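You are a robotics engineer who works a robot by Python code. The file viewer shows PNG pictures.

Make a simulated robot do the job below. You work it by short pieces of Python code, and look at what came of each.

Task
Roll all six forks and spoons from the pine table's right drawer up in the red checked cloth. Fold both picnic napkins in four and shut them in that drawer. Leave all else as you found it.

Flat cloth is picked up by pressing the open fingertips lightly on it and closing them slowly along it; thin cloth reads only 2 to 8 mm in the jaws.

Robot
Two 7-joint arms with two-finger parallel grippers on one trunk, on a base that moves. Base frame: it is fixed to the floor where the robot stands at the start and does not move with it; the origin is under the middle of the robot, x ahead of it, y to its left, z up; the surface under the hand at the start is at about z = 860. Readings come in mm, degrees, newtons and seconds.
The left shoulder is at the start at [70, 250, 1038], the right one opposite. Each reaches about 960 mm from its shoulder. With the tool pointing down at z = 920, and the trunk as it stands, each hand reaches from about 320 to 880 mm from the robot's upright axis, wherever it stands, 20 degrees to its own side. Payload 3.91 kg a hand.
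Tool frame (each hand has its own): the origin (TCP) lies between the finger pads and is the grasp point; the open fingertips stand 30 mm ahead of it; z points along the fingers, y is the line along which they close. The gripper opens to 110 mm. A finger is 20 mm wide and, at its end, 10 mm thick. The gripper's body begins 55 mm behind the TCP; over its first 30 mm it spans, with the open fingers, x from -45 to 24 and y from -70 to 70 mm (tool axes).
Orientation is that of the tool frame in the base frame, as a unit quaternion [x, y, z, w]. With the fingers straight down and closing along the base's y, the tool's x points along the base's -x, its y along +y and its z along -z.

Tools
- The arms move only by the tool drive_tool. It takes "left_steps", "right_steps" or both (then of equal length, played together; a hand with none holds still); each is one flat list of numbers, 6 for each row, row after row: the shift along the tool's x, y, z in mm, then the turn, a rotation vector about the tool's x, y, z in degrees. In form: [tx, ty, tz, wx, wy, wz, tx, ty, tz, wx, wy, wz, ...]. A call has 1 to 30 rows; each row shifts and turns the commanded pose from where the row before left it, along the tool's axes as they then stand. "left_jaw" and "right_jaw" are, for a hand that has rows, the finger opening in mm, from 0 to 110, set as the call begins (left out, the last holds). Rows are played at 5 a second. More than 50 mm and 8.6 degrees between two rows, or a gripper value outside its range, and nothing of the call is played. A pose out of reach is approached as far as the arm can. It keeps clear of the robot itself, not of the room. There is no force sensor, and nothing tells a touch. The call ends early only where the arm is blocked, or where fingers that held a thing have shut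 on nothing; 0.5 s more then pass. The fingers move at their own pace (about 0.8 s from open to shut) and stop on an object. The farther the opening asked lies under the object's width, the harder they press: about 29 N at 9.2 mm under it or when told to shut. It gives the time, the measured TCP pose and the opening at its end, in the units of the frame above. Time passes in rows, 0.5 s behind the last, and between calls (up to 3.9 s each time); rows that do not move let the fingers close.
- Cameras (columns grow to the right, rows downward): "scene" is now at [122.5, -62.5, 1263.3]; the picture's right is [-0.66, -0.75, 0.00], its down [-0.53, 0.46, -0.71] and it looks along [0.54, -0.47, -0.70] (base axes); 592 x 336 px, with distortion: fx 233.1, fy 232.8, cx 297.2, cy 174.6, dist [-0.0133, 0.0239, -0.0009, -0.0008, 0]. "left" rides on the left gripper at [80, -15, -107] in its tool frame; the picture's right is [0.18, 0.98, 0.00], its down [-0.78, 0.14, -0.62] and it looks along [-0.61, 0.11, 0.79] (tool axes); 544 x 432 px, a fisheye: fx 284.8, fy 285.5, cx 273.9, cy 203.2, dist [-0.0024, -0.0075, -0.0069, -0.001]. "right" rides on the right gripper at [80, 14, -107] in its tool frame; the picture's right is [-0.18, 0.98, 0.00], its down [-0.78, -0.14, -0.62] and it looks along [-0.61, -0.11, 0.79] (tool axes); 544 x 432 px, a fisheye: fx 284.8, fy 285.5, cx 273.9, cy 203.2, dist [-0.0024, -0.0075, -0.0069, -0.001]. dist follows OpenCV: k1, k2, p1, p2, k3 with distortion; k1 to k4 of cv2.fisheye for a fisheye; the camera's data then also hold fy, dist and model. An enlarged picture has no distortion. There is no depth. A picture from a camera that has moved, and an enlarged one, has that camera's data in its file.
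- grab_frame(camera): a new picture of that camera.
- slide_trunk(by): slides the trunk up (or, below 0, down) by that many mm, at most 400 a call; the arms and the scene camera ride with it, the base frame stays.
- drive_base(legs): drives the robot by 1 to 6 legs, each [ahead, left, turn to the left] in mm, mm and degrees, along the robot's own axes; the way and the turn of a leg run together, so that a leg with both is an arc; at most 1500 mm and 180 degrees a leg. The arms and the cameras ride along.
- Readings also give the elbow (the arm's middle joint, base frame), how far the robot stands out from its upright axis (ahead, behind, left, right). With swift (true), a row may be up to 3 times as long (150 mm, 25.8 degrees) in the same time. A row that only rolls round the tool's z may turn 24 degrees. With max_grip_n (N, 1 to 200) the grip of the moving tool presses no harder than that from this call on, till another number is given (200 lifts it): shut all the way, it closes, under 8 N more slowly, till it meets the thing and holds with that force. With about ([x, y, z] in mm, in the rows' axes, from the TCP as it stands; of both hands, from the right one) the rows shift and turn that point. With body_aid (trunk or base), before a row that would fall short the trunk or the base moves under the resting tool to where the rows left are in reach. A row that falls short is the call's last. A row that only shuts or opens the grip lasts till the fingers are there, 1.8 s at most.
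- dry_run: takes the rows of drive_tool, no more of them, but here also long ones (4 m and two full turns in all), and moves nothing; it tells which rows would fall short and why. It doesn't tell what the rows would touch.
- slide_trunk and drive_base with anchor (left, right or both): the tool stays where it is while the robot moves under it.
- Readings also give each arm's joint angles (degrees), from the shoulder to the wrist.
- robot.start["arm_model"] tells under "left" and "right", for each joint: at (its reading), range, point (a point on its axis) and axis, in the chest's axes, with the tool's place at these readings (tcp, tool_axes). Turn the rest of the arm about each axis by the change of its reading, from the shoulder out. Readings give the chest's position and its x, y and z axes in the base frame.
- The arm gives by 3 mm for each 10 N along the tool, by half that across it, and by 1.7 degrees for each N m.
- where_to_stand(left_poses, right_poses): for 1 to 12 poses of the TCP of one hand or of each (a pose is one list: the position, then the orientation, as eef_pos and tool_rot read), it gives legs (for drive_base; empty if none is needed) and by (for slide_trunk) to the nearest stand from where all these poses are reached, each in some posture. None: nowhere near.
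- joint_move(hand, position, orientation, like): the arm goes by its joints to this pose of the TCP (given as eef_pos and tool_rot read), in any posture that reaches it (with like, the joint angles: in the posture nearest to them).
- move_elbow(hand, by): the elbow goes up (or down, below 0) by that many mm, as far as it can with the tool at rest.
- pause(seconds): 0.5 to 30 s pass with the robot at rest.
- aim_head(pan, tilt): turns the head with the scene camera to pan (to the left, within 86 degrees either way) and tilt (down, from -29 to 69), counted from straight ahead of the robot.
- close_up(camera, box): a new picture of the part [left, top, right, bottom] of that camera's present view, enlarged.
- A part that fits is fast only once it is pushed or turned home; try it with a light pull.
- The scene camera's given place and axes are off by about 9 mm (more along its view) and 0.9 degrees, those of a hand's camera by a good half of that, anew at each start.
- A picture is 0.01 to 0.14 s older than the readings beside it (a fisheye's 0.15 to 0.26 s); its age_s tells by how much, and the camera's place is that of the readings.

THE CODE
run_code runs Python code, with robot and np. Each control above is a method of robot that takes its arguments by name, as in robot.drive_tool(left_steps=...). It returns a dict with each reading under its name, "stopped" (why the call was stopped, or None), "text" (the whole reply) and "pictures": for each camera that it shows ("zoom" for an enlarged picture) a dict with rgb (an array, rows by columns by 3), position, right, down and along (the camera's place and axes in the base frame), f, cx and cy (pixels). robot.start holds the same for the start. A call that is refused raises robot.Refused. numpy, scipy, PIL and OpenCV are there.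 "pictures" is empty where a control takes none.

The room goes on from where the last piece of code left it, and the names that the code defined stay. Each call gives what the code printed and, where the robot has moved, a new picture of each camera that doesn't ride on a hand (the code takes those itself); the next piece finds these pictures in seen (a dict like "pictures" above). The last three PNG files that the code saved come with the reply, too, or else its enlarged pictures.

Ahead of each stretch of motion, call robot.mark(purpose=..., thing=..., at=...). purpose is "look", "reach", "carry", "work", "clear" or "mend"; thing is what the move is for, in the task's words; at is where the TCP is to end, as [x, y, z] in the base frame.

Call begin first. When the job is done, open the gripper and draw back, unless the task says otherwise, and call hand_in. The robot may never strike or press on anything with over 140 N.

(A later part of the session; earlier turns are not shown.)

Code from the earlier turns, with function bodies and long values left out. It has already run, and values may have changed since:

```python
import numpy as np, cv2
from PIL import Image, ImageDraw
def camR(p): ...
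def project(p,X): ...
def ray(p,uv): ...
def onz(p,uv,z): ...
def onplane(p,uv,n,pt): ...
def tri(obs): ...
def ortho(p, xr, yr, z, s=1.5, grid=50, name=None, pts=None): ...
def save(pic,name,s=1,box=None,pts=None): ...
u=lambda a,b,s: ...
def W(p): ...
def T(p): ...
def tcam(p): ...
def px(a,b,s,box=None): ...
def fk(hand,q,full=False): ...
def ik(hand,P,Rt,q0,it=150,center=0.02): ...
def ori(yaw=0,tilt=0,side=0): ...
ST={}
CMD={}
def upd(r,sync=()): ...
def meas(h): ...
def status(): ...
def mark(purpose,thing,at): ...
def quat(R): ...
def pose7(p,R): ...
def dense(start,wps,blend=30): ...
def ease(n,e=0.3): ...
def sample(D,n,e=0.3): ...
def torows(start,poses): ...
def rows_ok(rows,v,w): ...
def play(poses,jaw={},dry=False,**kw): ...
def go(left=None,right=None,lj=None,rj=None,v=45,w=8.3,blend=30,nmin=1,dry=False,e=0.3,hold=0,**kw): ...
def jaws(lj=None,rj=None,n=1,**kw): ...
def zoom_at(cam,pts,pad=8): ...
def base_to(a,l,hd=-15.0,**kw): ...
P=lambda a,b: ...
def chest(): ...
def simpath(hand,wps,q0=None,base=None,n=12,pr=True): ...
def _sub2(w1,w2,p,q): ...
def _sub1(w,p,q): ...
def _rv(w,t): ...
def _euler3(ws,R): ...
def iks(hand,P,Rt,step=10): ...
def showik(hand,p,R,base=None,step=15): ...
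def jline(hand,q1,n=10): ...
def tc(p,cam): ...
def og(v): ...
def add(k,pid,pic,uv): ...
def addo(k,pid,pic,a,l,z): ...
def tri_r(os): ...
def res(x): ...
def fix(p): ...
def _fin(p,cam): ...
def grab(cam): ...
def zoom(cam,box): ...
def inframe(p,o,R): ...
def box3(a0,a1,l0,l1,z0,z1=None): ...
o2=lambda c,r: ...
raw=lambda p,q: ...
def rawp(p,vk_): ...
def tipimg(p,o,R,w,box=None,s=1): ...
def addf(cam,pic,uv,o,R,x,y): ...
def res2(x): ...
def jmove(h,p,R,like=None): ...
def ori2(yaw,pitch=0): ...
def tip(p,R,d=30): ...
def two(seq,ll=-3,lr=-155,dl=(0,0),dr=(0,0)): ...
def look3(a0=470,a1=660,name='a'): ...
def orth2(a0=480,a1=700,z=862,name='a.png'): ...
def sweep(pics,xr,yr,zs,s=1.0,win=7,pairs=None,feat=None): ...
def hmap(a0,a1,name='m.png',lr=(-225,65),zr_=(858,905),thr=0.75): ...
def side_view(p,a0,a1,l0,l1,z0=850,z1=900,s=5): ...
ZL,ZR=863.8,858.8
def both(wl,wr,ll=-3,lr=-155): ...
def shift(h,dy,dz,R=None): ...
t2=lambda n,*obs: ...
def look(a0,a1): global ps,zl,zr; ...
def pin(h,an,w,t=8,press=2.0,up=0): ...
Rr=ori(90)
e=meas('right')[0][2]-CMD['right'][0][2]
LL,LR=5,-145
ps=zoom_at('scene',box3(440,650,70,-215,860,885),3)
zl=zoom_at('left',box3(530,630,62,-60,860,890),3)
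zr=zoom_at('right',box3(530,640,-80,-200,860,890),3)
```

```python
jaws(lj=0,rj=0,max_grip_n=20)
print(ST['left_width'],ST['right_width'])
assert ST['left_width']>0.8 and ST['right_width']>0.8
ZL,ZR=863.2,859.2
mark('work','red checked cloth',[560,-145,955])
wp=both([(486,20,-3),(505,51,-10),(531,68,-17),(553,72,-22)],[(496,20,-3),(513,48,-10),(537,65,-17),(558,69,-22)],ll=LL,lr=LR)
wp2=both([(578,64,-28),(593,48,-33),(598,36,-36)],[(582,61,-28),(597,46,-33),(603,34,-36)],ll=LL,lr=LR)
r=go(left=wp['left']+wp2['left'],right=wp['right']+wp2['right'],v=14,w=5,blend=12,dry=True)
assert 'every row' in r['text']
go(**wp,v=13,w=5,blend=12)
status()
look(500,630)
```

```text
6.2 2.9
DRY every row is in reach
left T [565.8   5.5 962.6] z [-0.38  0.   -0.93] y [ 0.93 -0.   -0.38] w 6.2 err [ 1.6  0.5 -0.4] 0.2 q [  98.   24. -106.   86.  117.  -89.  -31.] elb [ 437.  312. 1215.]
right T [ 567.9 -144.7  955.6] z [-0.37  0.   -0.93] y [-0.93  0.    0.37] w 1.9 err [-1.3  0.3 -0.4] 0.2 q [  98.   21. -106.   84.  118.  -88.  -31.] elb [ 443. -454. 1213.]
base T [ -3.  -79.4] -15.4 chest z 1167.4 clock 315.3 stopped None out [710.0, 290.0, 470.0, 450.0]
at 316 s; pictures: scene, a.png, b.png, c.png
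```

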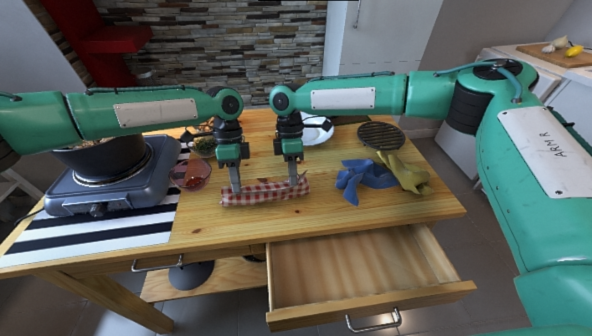

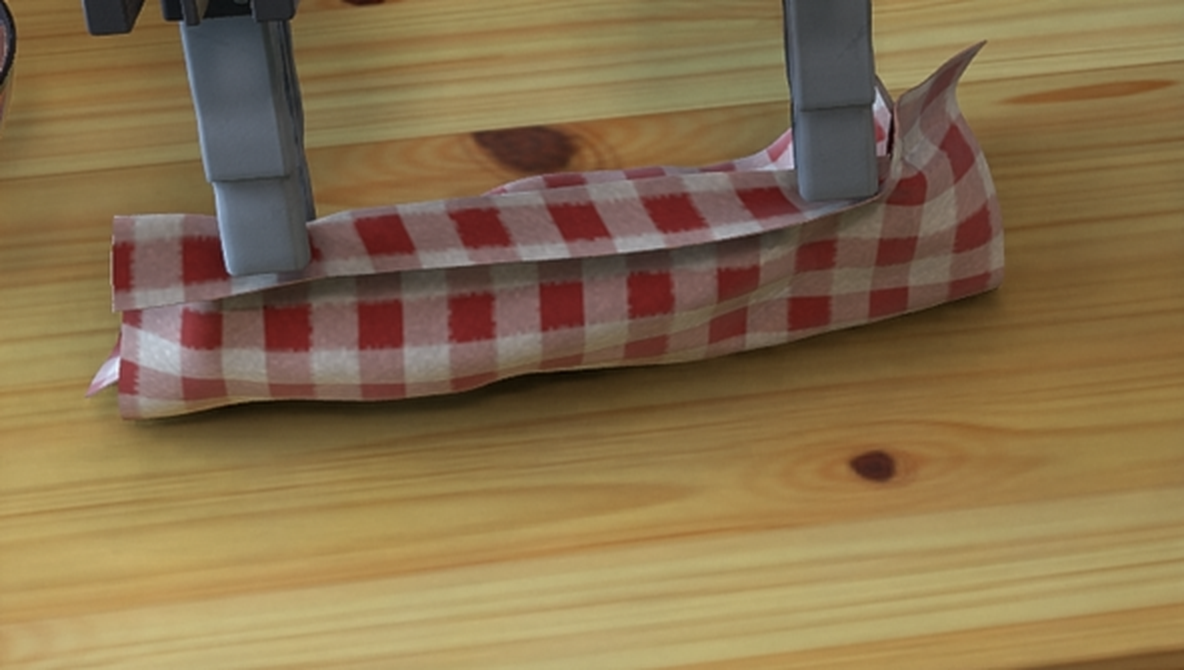

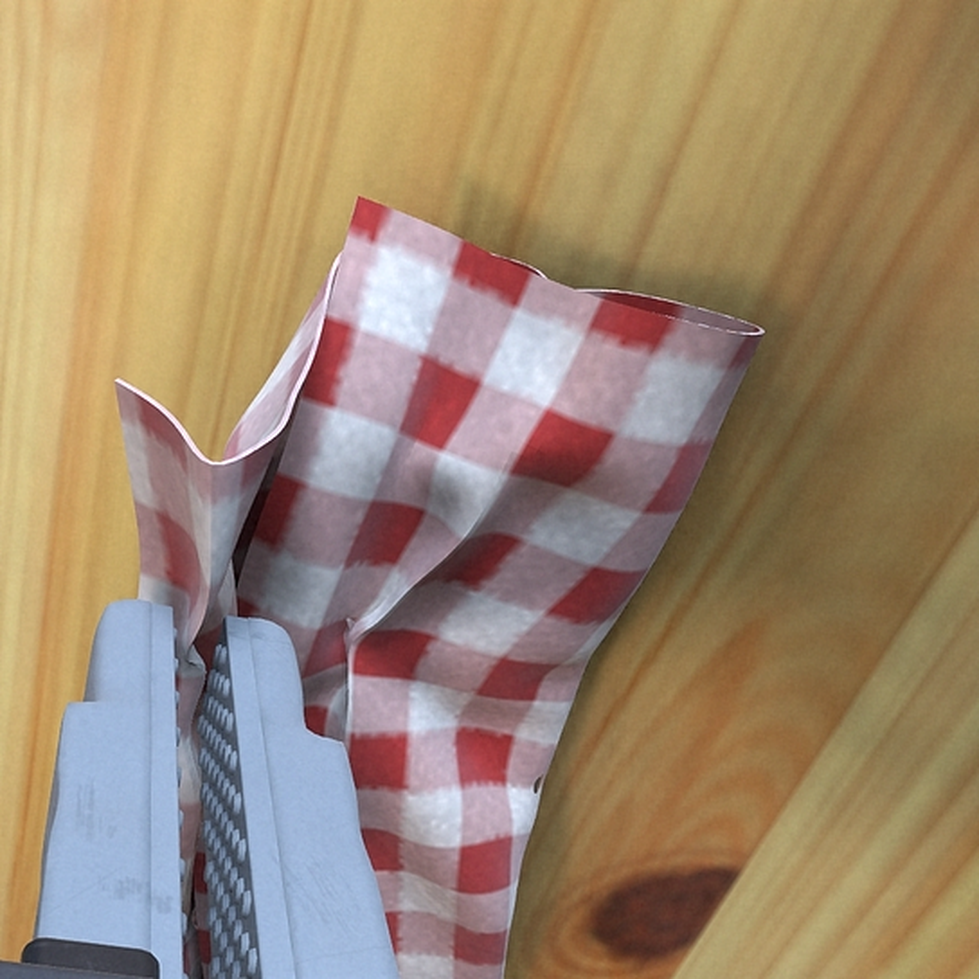

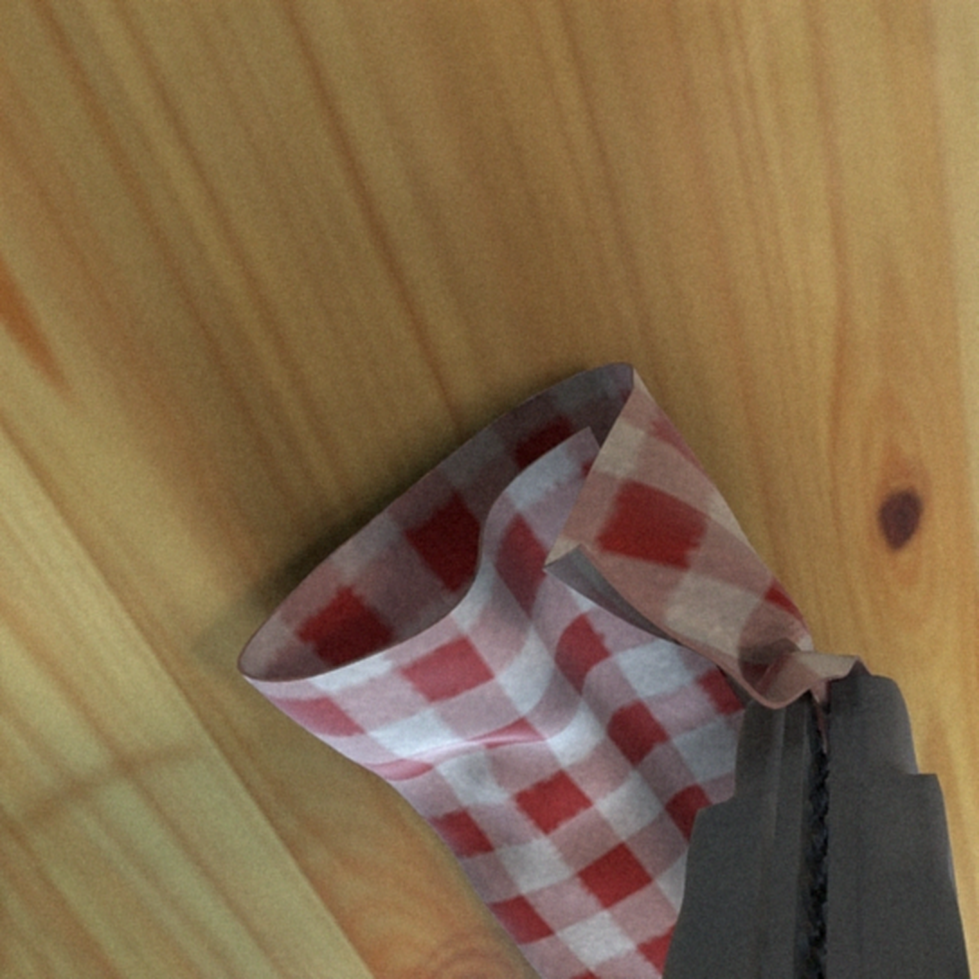

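```python
mark('work','red checked cloth',[622,-145,917])
wp2=both([(578,64,-28),(594,49,-33),(601,35,-37)],[(583,61,-28),(600,47,-33),(608,33,-37)],ll=LL,lr=LR)
go(**wp2,v=11,w=5,blend=12)
status()
look(520,650)
```

```text
left T [620.3   5.2 922.1] z [-0.6  0.  -0.8] y [ 0.8  0.  -0.6] w 6.1 err [ 1.2  0.2 -0.1] 0.2 q [  90.   14. -106.   59.  124. -103.  -45.] elb [ 459.  244. 1163.]
right T [ 624.  -144.8  915.5] z [-0.6 -0.  -0.8] y [-0.8  0.   0.6] w 1.9 err [-2.   0.2 -0.7] 0.1 q [  89.   10. -106.   56.  124. -103.  -46.] elb [ 462. -382. 1157.]
base T [ -3.  -79.4] -15.4 chest z 1167.0 clock 317.9 stopped None out [810.0, 290.0, 410.0, 380.0]
at 318 s; pictures: scene, a.png, b.png, c.png
```

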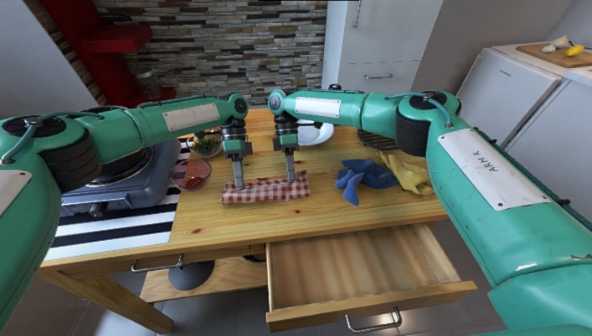

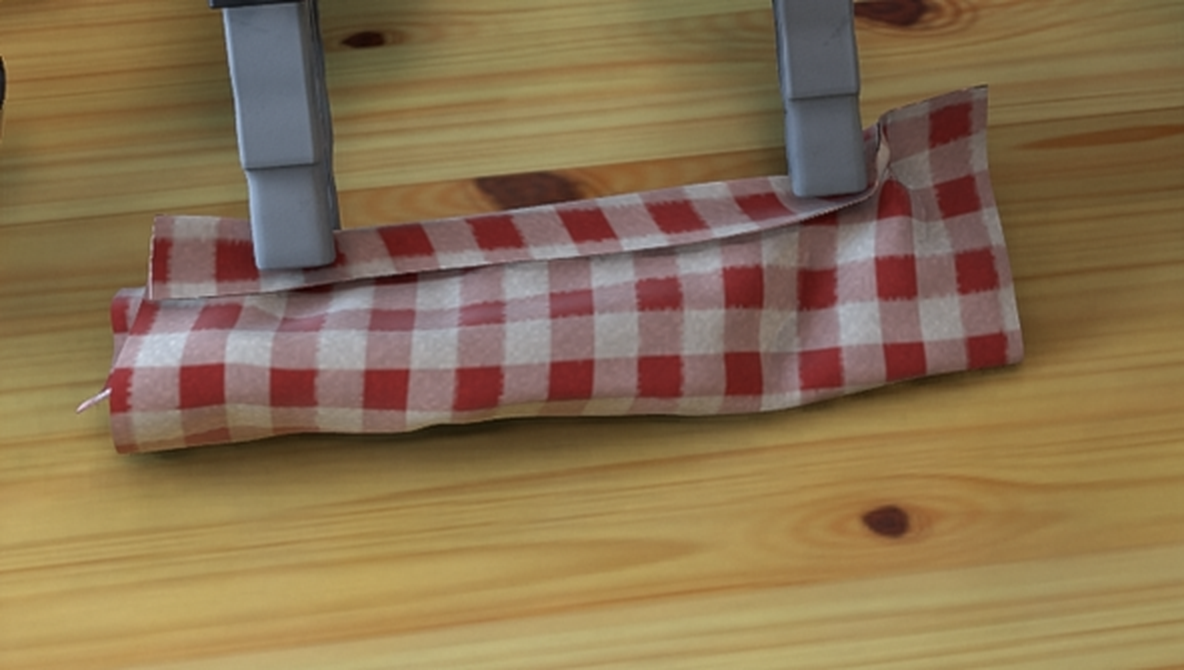

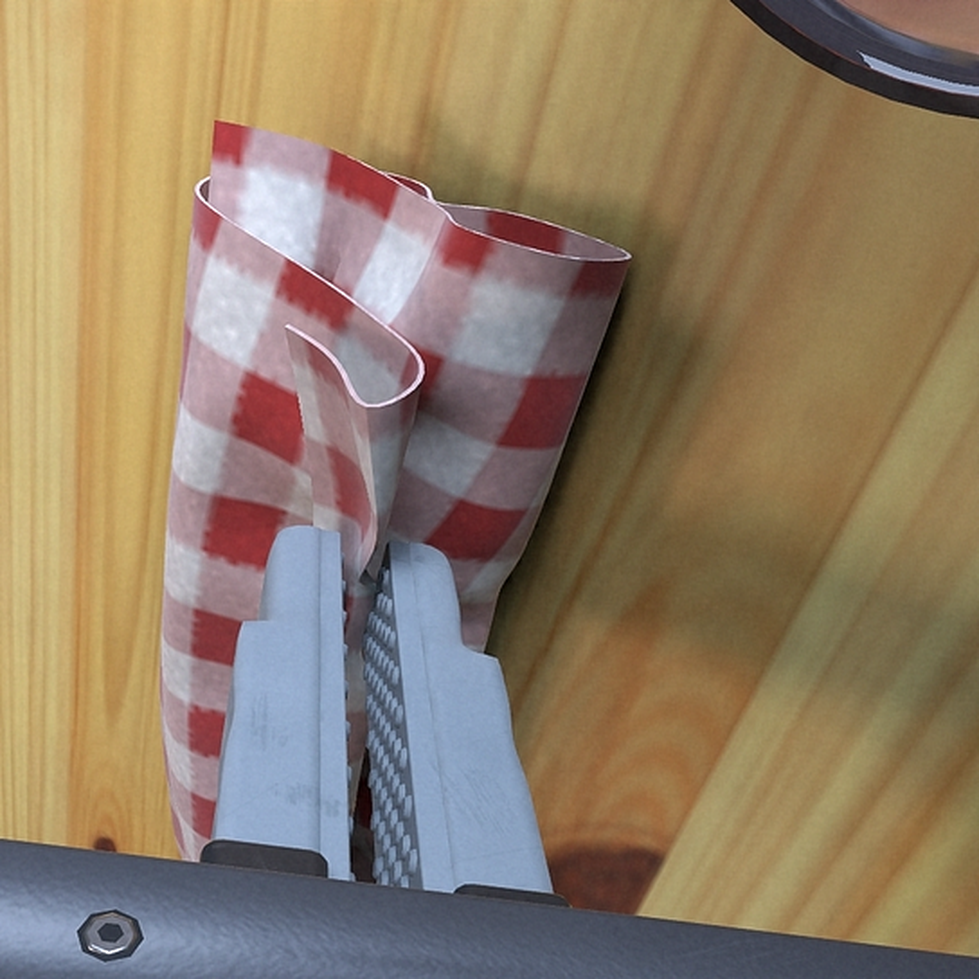

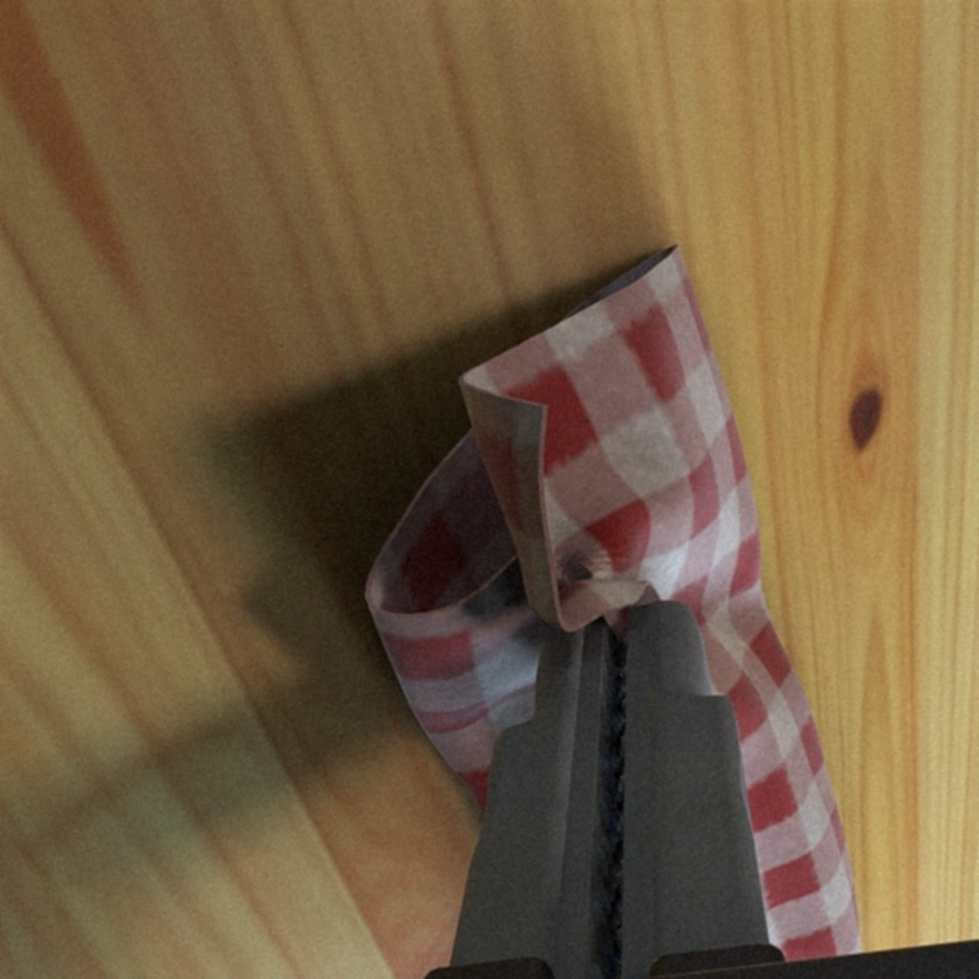

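```python
for uv in [(130,452),(300,433),(480,418),(640,412),(770,412),(900,382),(1020,362)]: print('near',onz(ps,px(*uv,2),865).round())
for uv in [(630,258),(570,410),(510,575),(490,650)]: print('farL',onz(zl,px(*uv,1.8),868).round())
for uv in [(366,595),(400,690),(450,765),(485,810)]: print('farR',onz(zr,px(*uv,1.8),870).round())
for uv in [(197,190),(175,460),(162,650),(175,830)]: print('nearL',onz(zl,px(*uv,1.8),880).round())
for uv in [(678,246),(745,480),(800,680),(850,880)]: print('nearR',onz(zr,px(*uv,1.8),875).round())
```

```text
near [562.  54. 865.]
near [562.   8. 865.]
near [560. -42. 865.]
near [557. -86. 865.]
near [ 552. -122.  865.]
near [ 557. -160.  865.]
near [ 560. -195.  865.]
farL [617.  59. 868.]
farL [615.  35. 868.]
farL [615.   4. 868.]
farL [616. -12. 868.]
farR [ 636. -164.  870.]
farR [ 636. -147.  870.]
farR [ 633. -130.  870.]
farR [ 630. -117.  870.]
nearL [544.  49. 880.]
nearL [545.   0. 880.]
nearL [547. -46. 880.]
nearL [557. -96. 880.]
nearR [ 572. -197.  875.]
nearR [ 564. -156.  875.]
nearR [ 555. -108.  875.]
nearR [543. -37. 875.]
at 318 s; pictures: none, as the robot has not moved
```

```python
mark('work','red checked cloth',[640,-145,908])
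wp2=both([(609,31,-37),(615,25,-37)],[(617,30,-37),(625,24,-37)],ll=LL,lr=LR)
r=go(**wp2,v=8,w=5,blend=5,dry=True); assert 'every row' in r['text']
go(**wp2,v=8,w=5,blend=5)
status(); look(530,660)
```

```text
DRY every row is in reach
left T [634.2   5.7 912.2] z [-0.6  0.  -0.8] y [ 0.8  0.  -0.6] w 6.1 err [1.2 0.7 0. ] 0.3 q [  89.   12. -106.   54.  123. -104.  -48.] elb [ 461.  230. 1154.]
right T [ 641.8 -144.9  907.2] z [-0.6 -0.  -0.8] y [-0.8  0.   0.6] w 1.9 err [-1.3  0.1  0. ] 0.2 q [  89.    7. -108.   49.  125. -104.  -50.] elb [ 463. -362. 1152.]
base T [ -3.  -79.4] -15.4 chest z 1167.1 clock 319.3 stopped None out [830.0, 290.0, 390.0, 370.0]
at 319 s; pictures: scene, a.png, b.png, c.png
```

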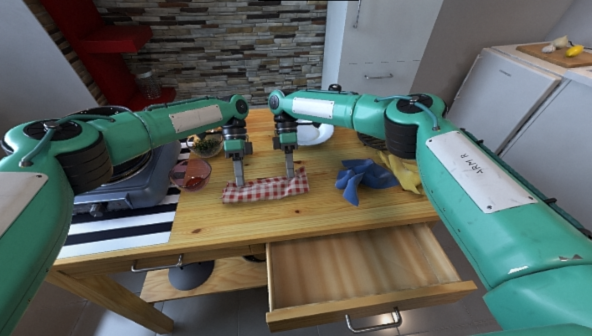

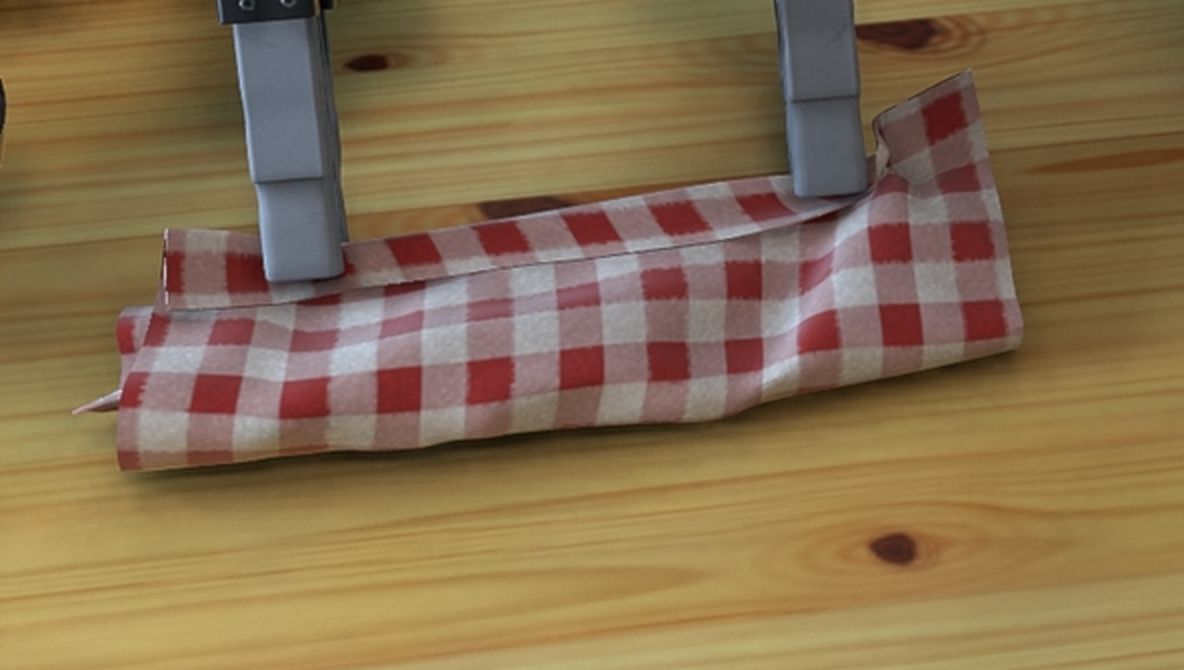

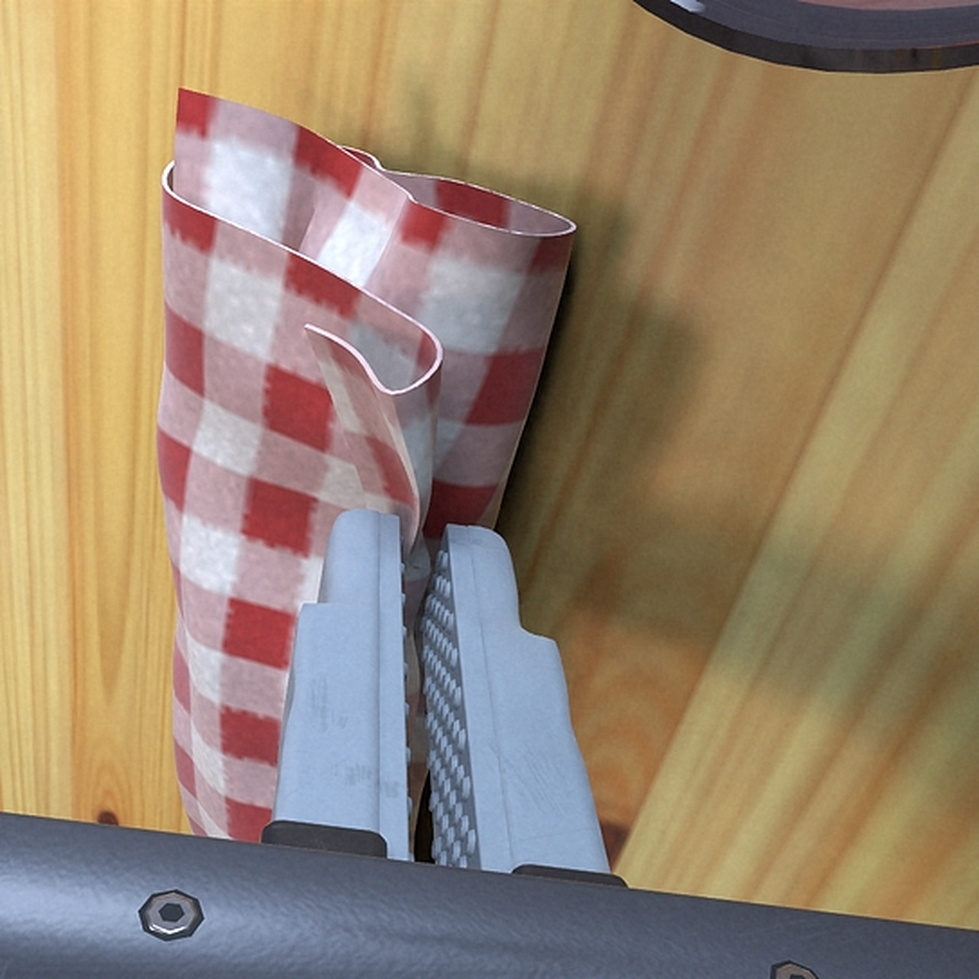

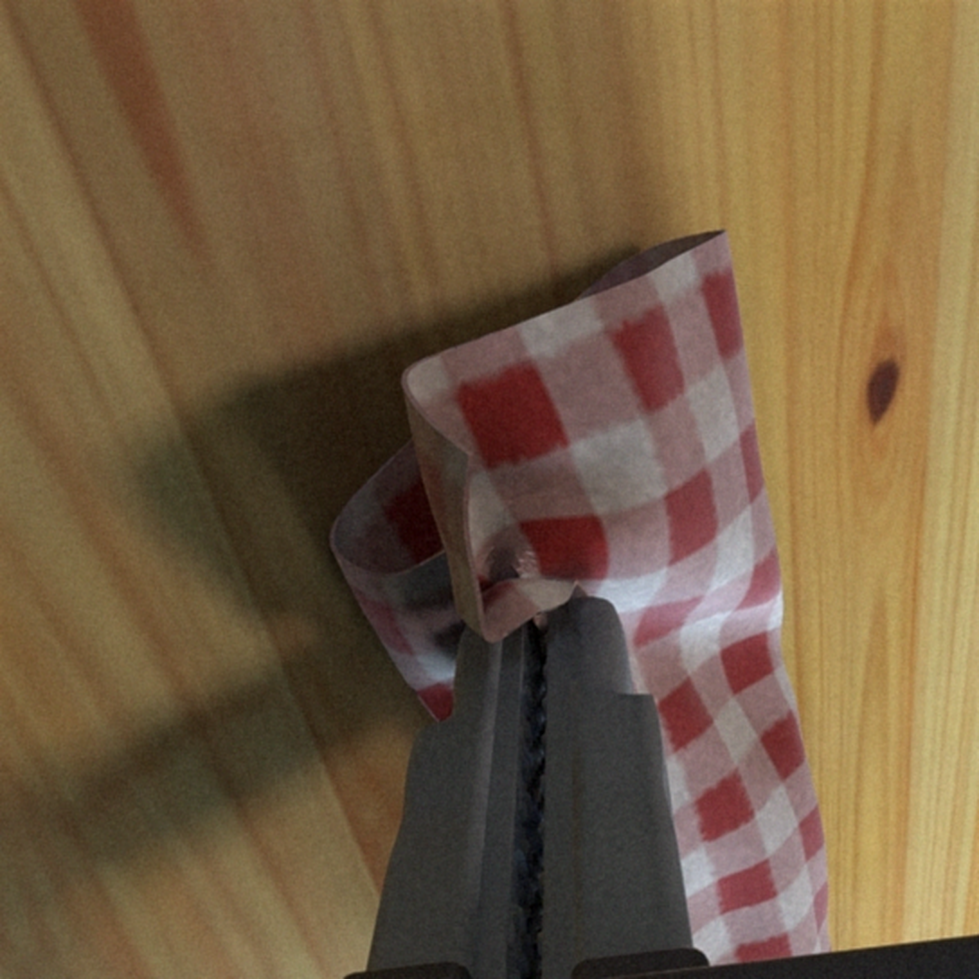

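```python
for uv in [(130,470),(300,453),(480,438),(640,422),(770,402),(900,372),(1020,348)]: print('near',onz(ps,px(*uv,2),865).round())
for uv in [(575,228),(530,400),(497,520)]: print('farL',onz(zl,px(*uv,1.8),868).round())
for uv in [(331,535),(380,630),(440,720)]: print('farR',onz(zr,px(*uv,1.8),870).round())
mark('clear','red checked cloth',[640,-145,960])
go(left=[shift('left',4,0)],right=[shift('right',5,0)],v=20)
go(left=[shift('left',4,-2)],right=[shift('right',5,-2)],lj=24,rj=24,v=20,hold=1,max_grip_n=200)
wl=[shift('left',0,-26)]+both([(622,66,-10)],[],ll=LL)['left']
wr=[shift('right',0,-26)]+both([],[(630,66,-10)],lr=LR)['right']
go(left=wl,right=wr,v=20,blend=10)
status(); look(530,670)
```

```text
near [565.  55. 865.]
near [564.   9. 865.]
near [563. -41. 865.]
near [562. -85. 865.]
near [ 565. -122.  865.]
near [ 571. -159.  865.]
near [ 575. -195.  865.]
farL [618.  58. 868.]
farL [618.  32. 868.]
farL [618.  10. 868.]
farR [ 646. -172.  870.]
farR [ 644. -155.  870.]
farR [ 639. -136.  870.]
left T [628.1   5.5 958.6] z [-0.17 -0.01 -0.99] y [ 0.99 -0.   -0.17] w 24.0 err [ 0.9  0.5 -0.1] 0.4 q [ 100.   22. -108.   81.  110.  -82.  -35.] elb [ 440.  298. 1227.]
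right T [ 633.1 -145.   954.1] z [-0.17  0.   -0.98] y [-0.98  0.    0.17] w 23.8 err [-2.1  0.  -0.6] 0.1 q [ 100.   18. -109.   78.  111.  -82.  -35.] elb [ 446. -436. 1225.]
base T [ -3.  -79.4] -15.4 chest z 1166.6 clock 322.5 stopped None out [730.0, 290.0, 460.0, 440.0]
at 322 s; pictures: scene, a.png, b.png, c.png
```

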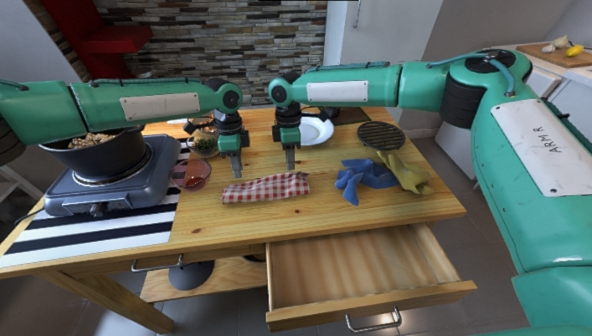

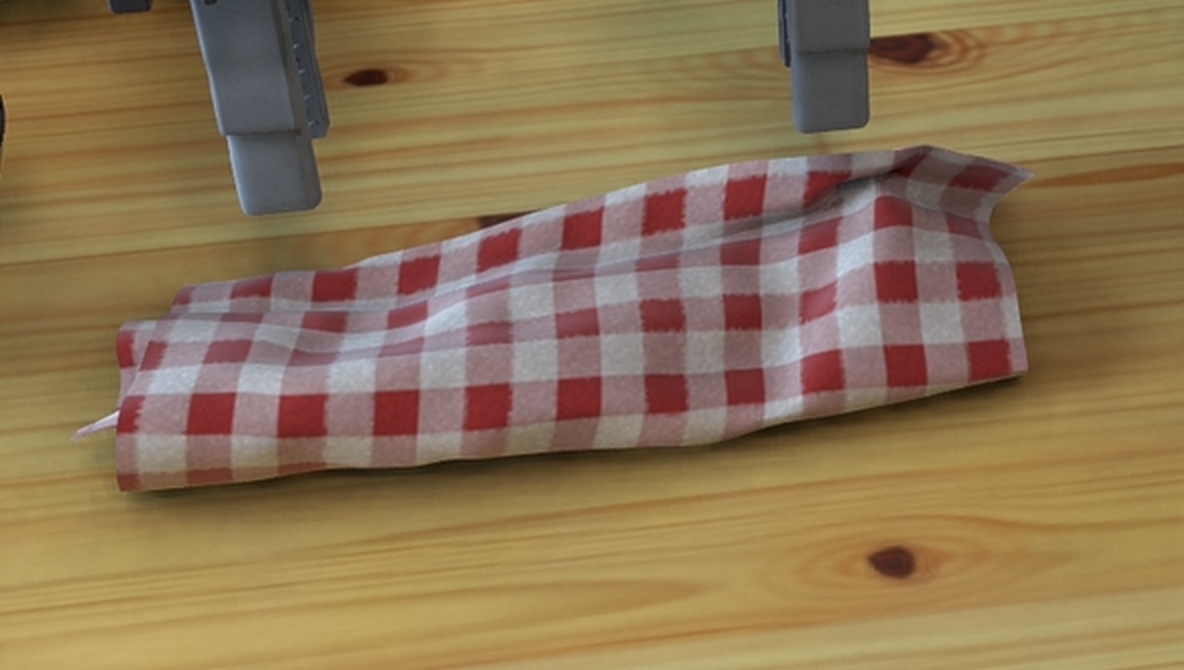

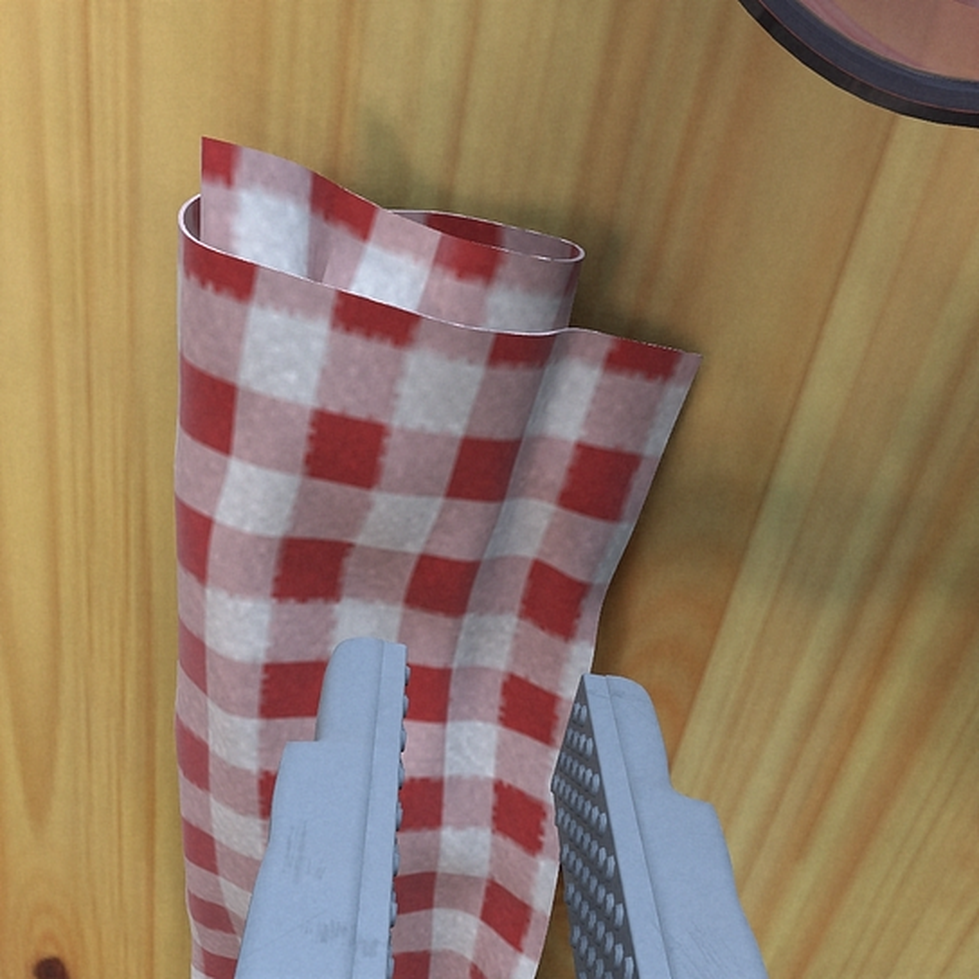

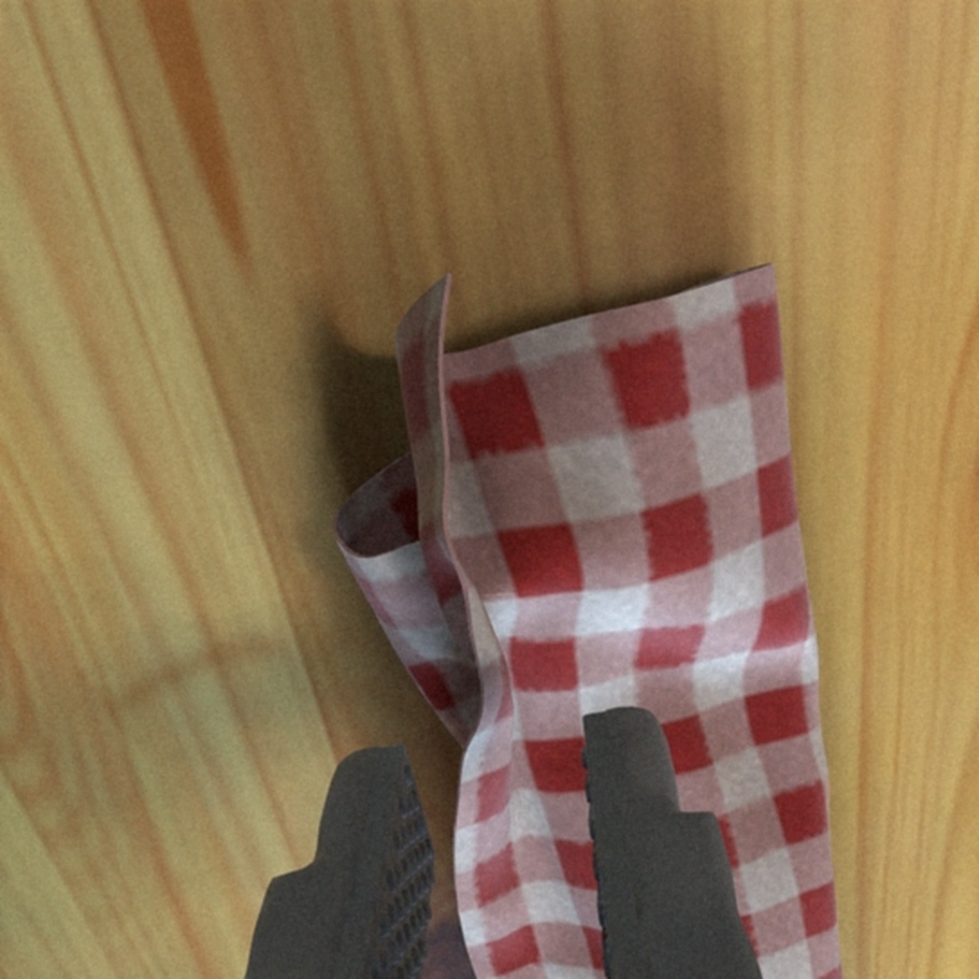

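```python
t2('hem L corner',(ps,(187,287),2),(zl,(700,353),1.8))
t2('hem R corner',(ps,(1033,175),2),(zr,(450,273),1.8))
t2('apex R',(ps,(990,222),2),(zr,(440,352),1.8))
t2('near R',(ps,(1027,372),2),(zr,(772,264),1.8))
t2('near L top',(ps,(118,435),2),(zl,(182,235),1.8))
t2('inner corner',(ps,(70,438),2),(zl,(202,137),1.8))
hmap(545,675,name='c.png',thr=0.7,zr_=(856,905))
Image.fromarray(np.hstack([ortho(zoom_at('left',box3(545,675,70,-70,860,890),3),(540,680),(-70,75),872,3.9,grid=10),ortho(zoom_at('right',box3(545,675,-70,-215,860,890),3),(540,680),(-215,-70),872,3.9,grid=10)])).save('b.png')
```

```text
hem L corner [642.3  45.3 858.7] [0.1, 0.1]
hem R corner [ 619.  -205.3  895.5] [0.0, 0.0]
apex R [ 620.7 -193.4  875.6] [0.1, 0.1]
near R [ 565.9 -194.5  870.9] [0.6, 0.6]
near L top [560.6  51.7 890.7] [0.1, 0.1]
inner corner [562.6  64.7 889.1] [0.1, 0.1]
l 30   .  27  27  32  32  32  30  30  27  26   .   .   .   .   .   9   .   .   .   .   .  -2  -4  -4   .
l 0   .   .   .  30  32  30  30   .   .   .  18  17  14   .   .   8   9   8   .   .   .  -2  -4  -4  -4
l -25   8   .   .  29  29   .   .   .   .   .   .  15   .   .   .   9   9   9   .   .   .   .   .  -4  -4
l -50   .  21  21   5   3   .   .   .   .   .   .   .   .   .   .  12  12  12   .   .   .   .   .   .   .
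l -80  14  15  20   3   .  23   .  39  39   .  -1  30   .   .   .  14   .   .  36   .   .   .   .   .   .
l -110   .   0  14  14  14  15   .  20   .  18  17  17  20  18  20  15  20   .  -2   .   .   .   .   .   .
l -135   .   .  15  15  17  20  18   .  18  18  20  21   .  20   .   .   .   .   .   .   .   .   .   5   .
l -160   .   .   .  12  20  20  26  26  27  30  30  32  32  30  33   .   .   .   .   .   .   .   6   5   .
l -190   .   .   .   .  17  17  17  23  23  24  23   .  39  39  39   .   .   .  38  38  23  23  23   .   .
a     550 555 560 565 570 575 580 585 590 595 600 605 610 615 620 625 630 635 640 645 650 655 660 665 670
at 322 s; pictures: c.png, b.png
```

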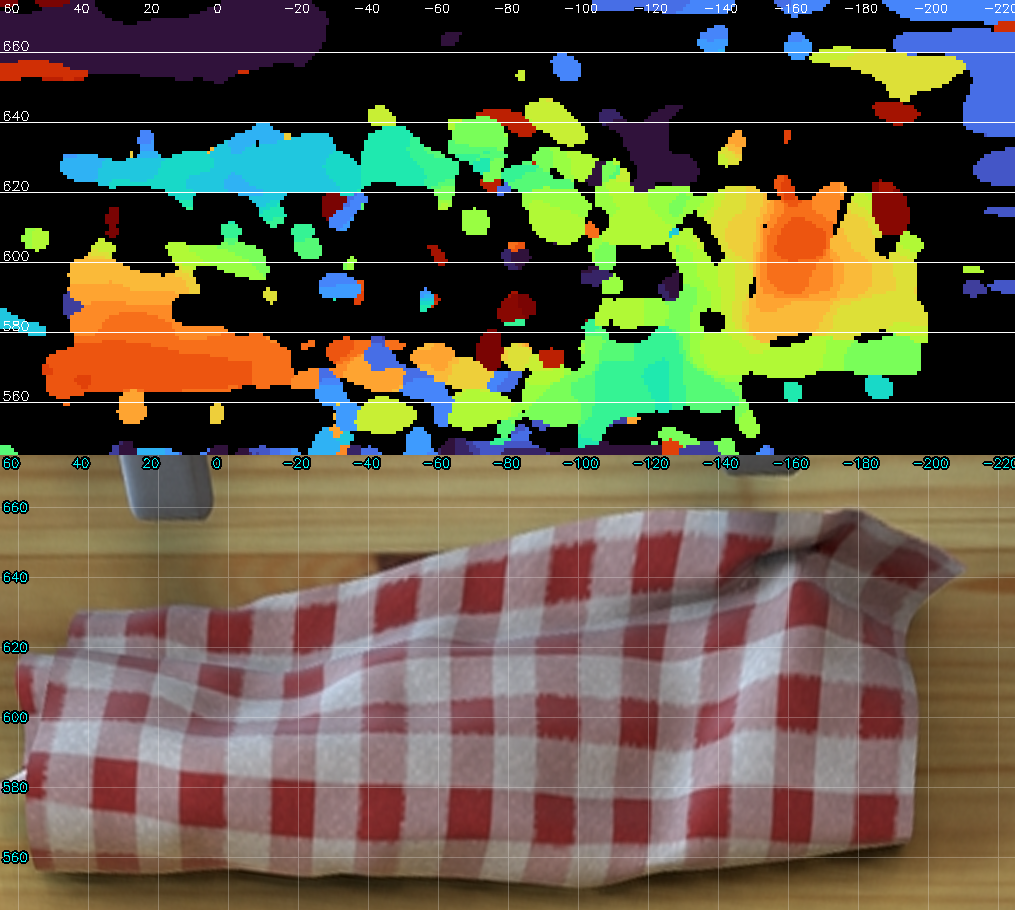

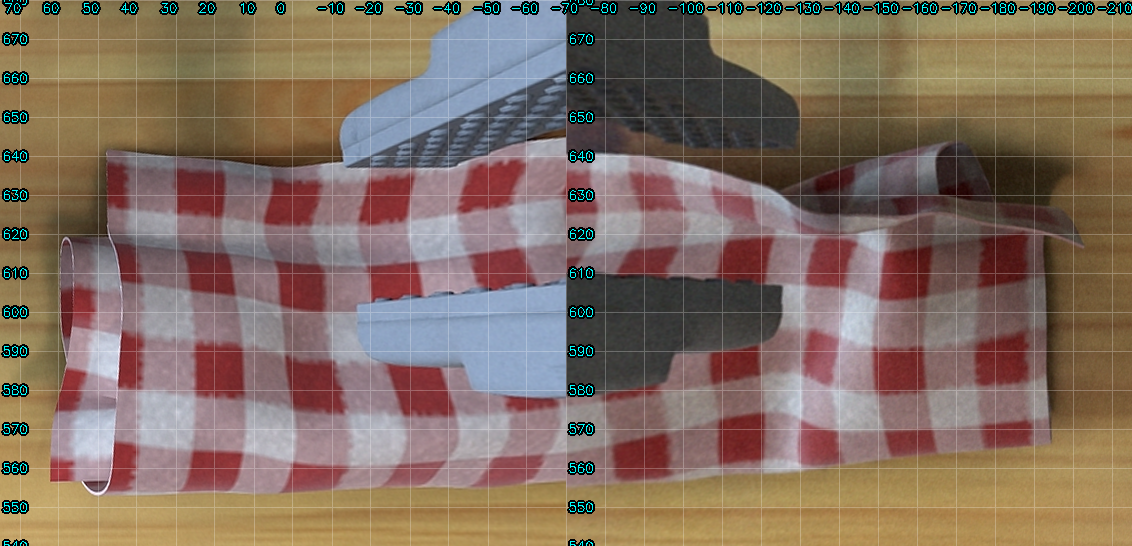

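```python
mark('work','red checked cloth',[605,-128,888])
Rl=ori(-90); Rr=ori(90)
go(right=[tip([606,-187,ZR+48],Rr),tip([606,-187,ZR+25],Rr)],left=[tip([600,3,ZL+48],Rl)],rj=0,lj=100,v=20,blend=10)
jaws(rj=62)
go(right=[tip([607,-140,ZR+24],Rr),tip([606,-128,ZR+24],Rr)],v=15)
jaws(rj=100)
status(); look(540,680)
```

```text
left T [600.9   3.8 940.9] z [ 0. -0. -1.] y [1. 0. 0.] w 99.5 err [ 0.9  0.8 -0.3] 0.2 q [ 101.   25. -111.   94.   99.  -73.  -24.] elb [ 431.  320. 1234.]
right T [ 604.5 -127.8  913. ] z [-0.01 -0.   -1.  ] y [-1.    0.    0.01] w 99.8 err [-1.5  0.2 -0.2] 0.3 q [  99.   19. -112.   89.   99.  -72.  -23.] elb [ 445. -444. 1220.]
base T [ -3.  -79.4] -15.4 chest z 1167.9 clock 327.6 stopped None out [680.0, 290.0, 480.0, 440.0]
at 328 s; pictures: scene, a.png, b.png, c.png
```

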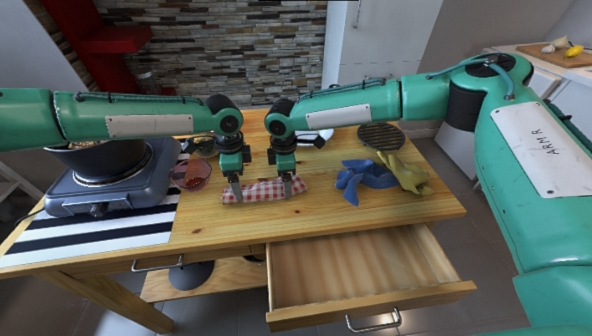

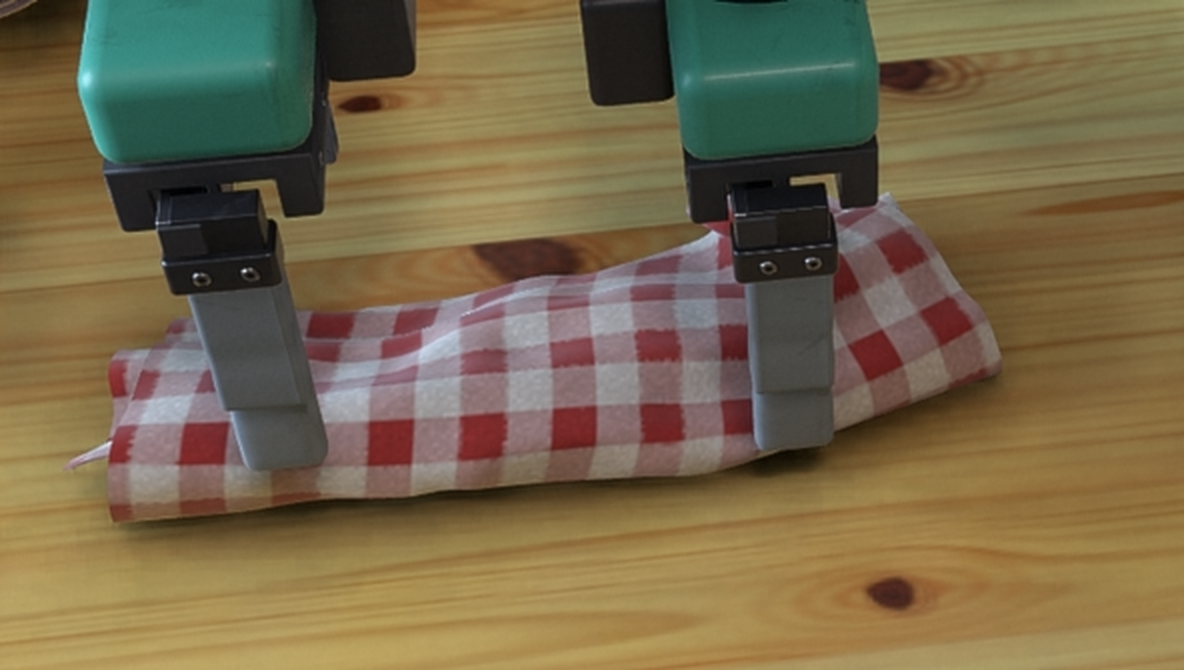

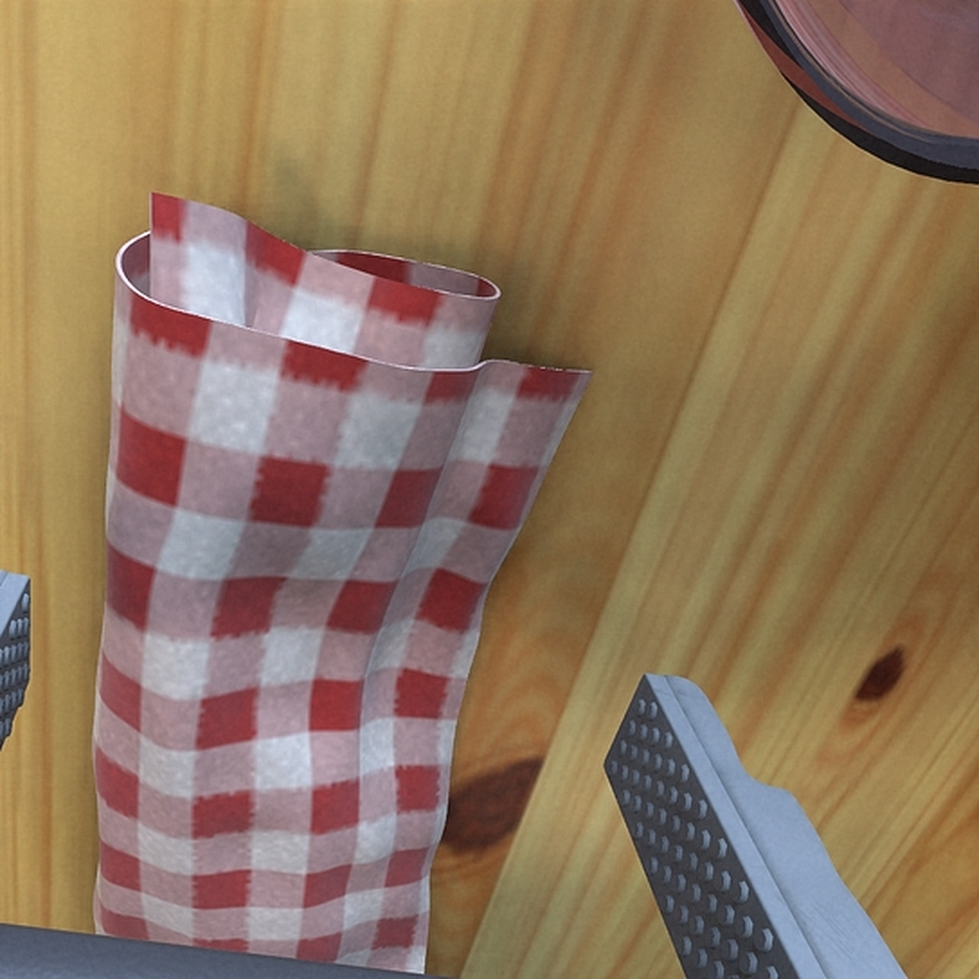

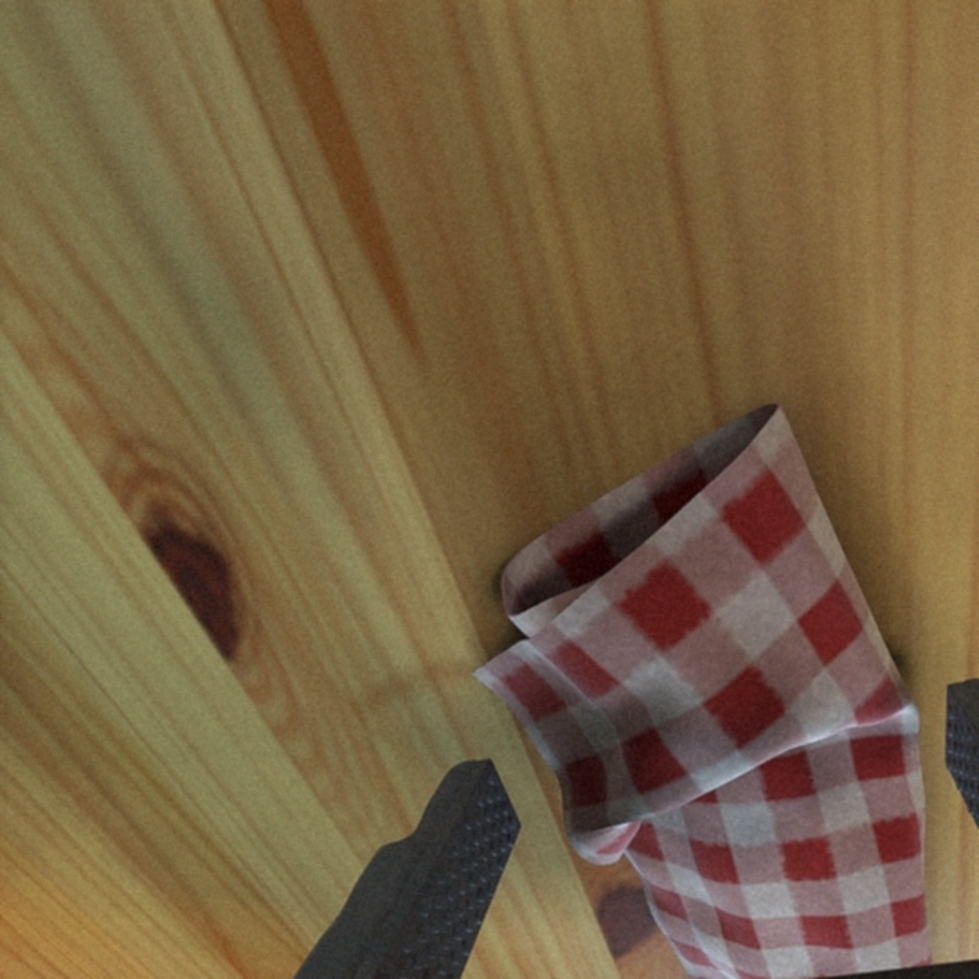

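```python
mark('work','red checked cloth',[603,-128,887])
go(left=[tip([597,3,862.0],Rl)],right=[tip([604,-128,857.3],Rr)],v=20)
status()
jaws(lj=0,rj=0,max_grip_n=7)
print(ST['left_width'],ST['right_width'])
status(); look(540,670)
```

```text
left T [597.4   4.2 892.8] z [ 0. -0. -1.] y [1. 0. 0.] w 99.5 err [0.4 1.2 0.8] 0.2 q [  98.   24. -113.   93.   96.  -70.  -23.] elb [ 436.  316. 1211.]
right T [ 602.2 -127.6  887.6] z [-0.01 -0.   -1.  ] y [-1.    0.    0.01] w 99.8 err [-1.8  0.4  0.3] 0.4 q [  97.   18. -114.   89.   98.  -69.  -22.] elb [ 447. -440. 1210.]
base T [ -3.  -79.4] -15.4 chest z 1167.2 clock 329.0 stopped None out [680.0, 290.0, 480.0, 440.0]
40.5 27.2
left T [597.9   3.9 892.5] z [-0. -0. -1.] y [ 1.  0. -0.] w 40.5 err [0.9 0.9 0.5] 0.1 q [  98.   24. -113.   93.   96.  -70.  -23.] elb [ 436.  316. 1210.]
right T [ 602.3 -127.7  887.6] z [-0.01 -0.   -1.  ] y [-1.    0.    0.01] w 27.2 err [-1.7  0.3  0.3] 0.4 q [  97.   19. -113.   89.   98.  -70.  -22.] elb [ 447. -441. 1208.]
base T [ -3.  -79.4] -15.4 chest z 1166.8 clock 334.9 stopped None out [670.0, 290.0, 480.0, 440.0]
at 335 s; pictures: scene, a.png, b.png, c.png
```

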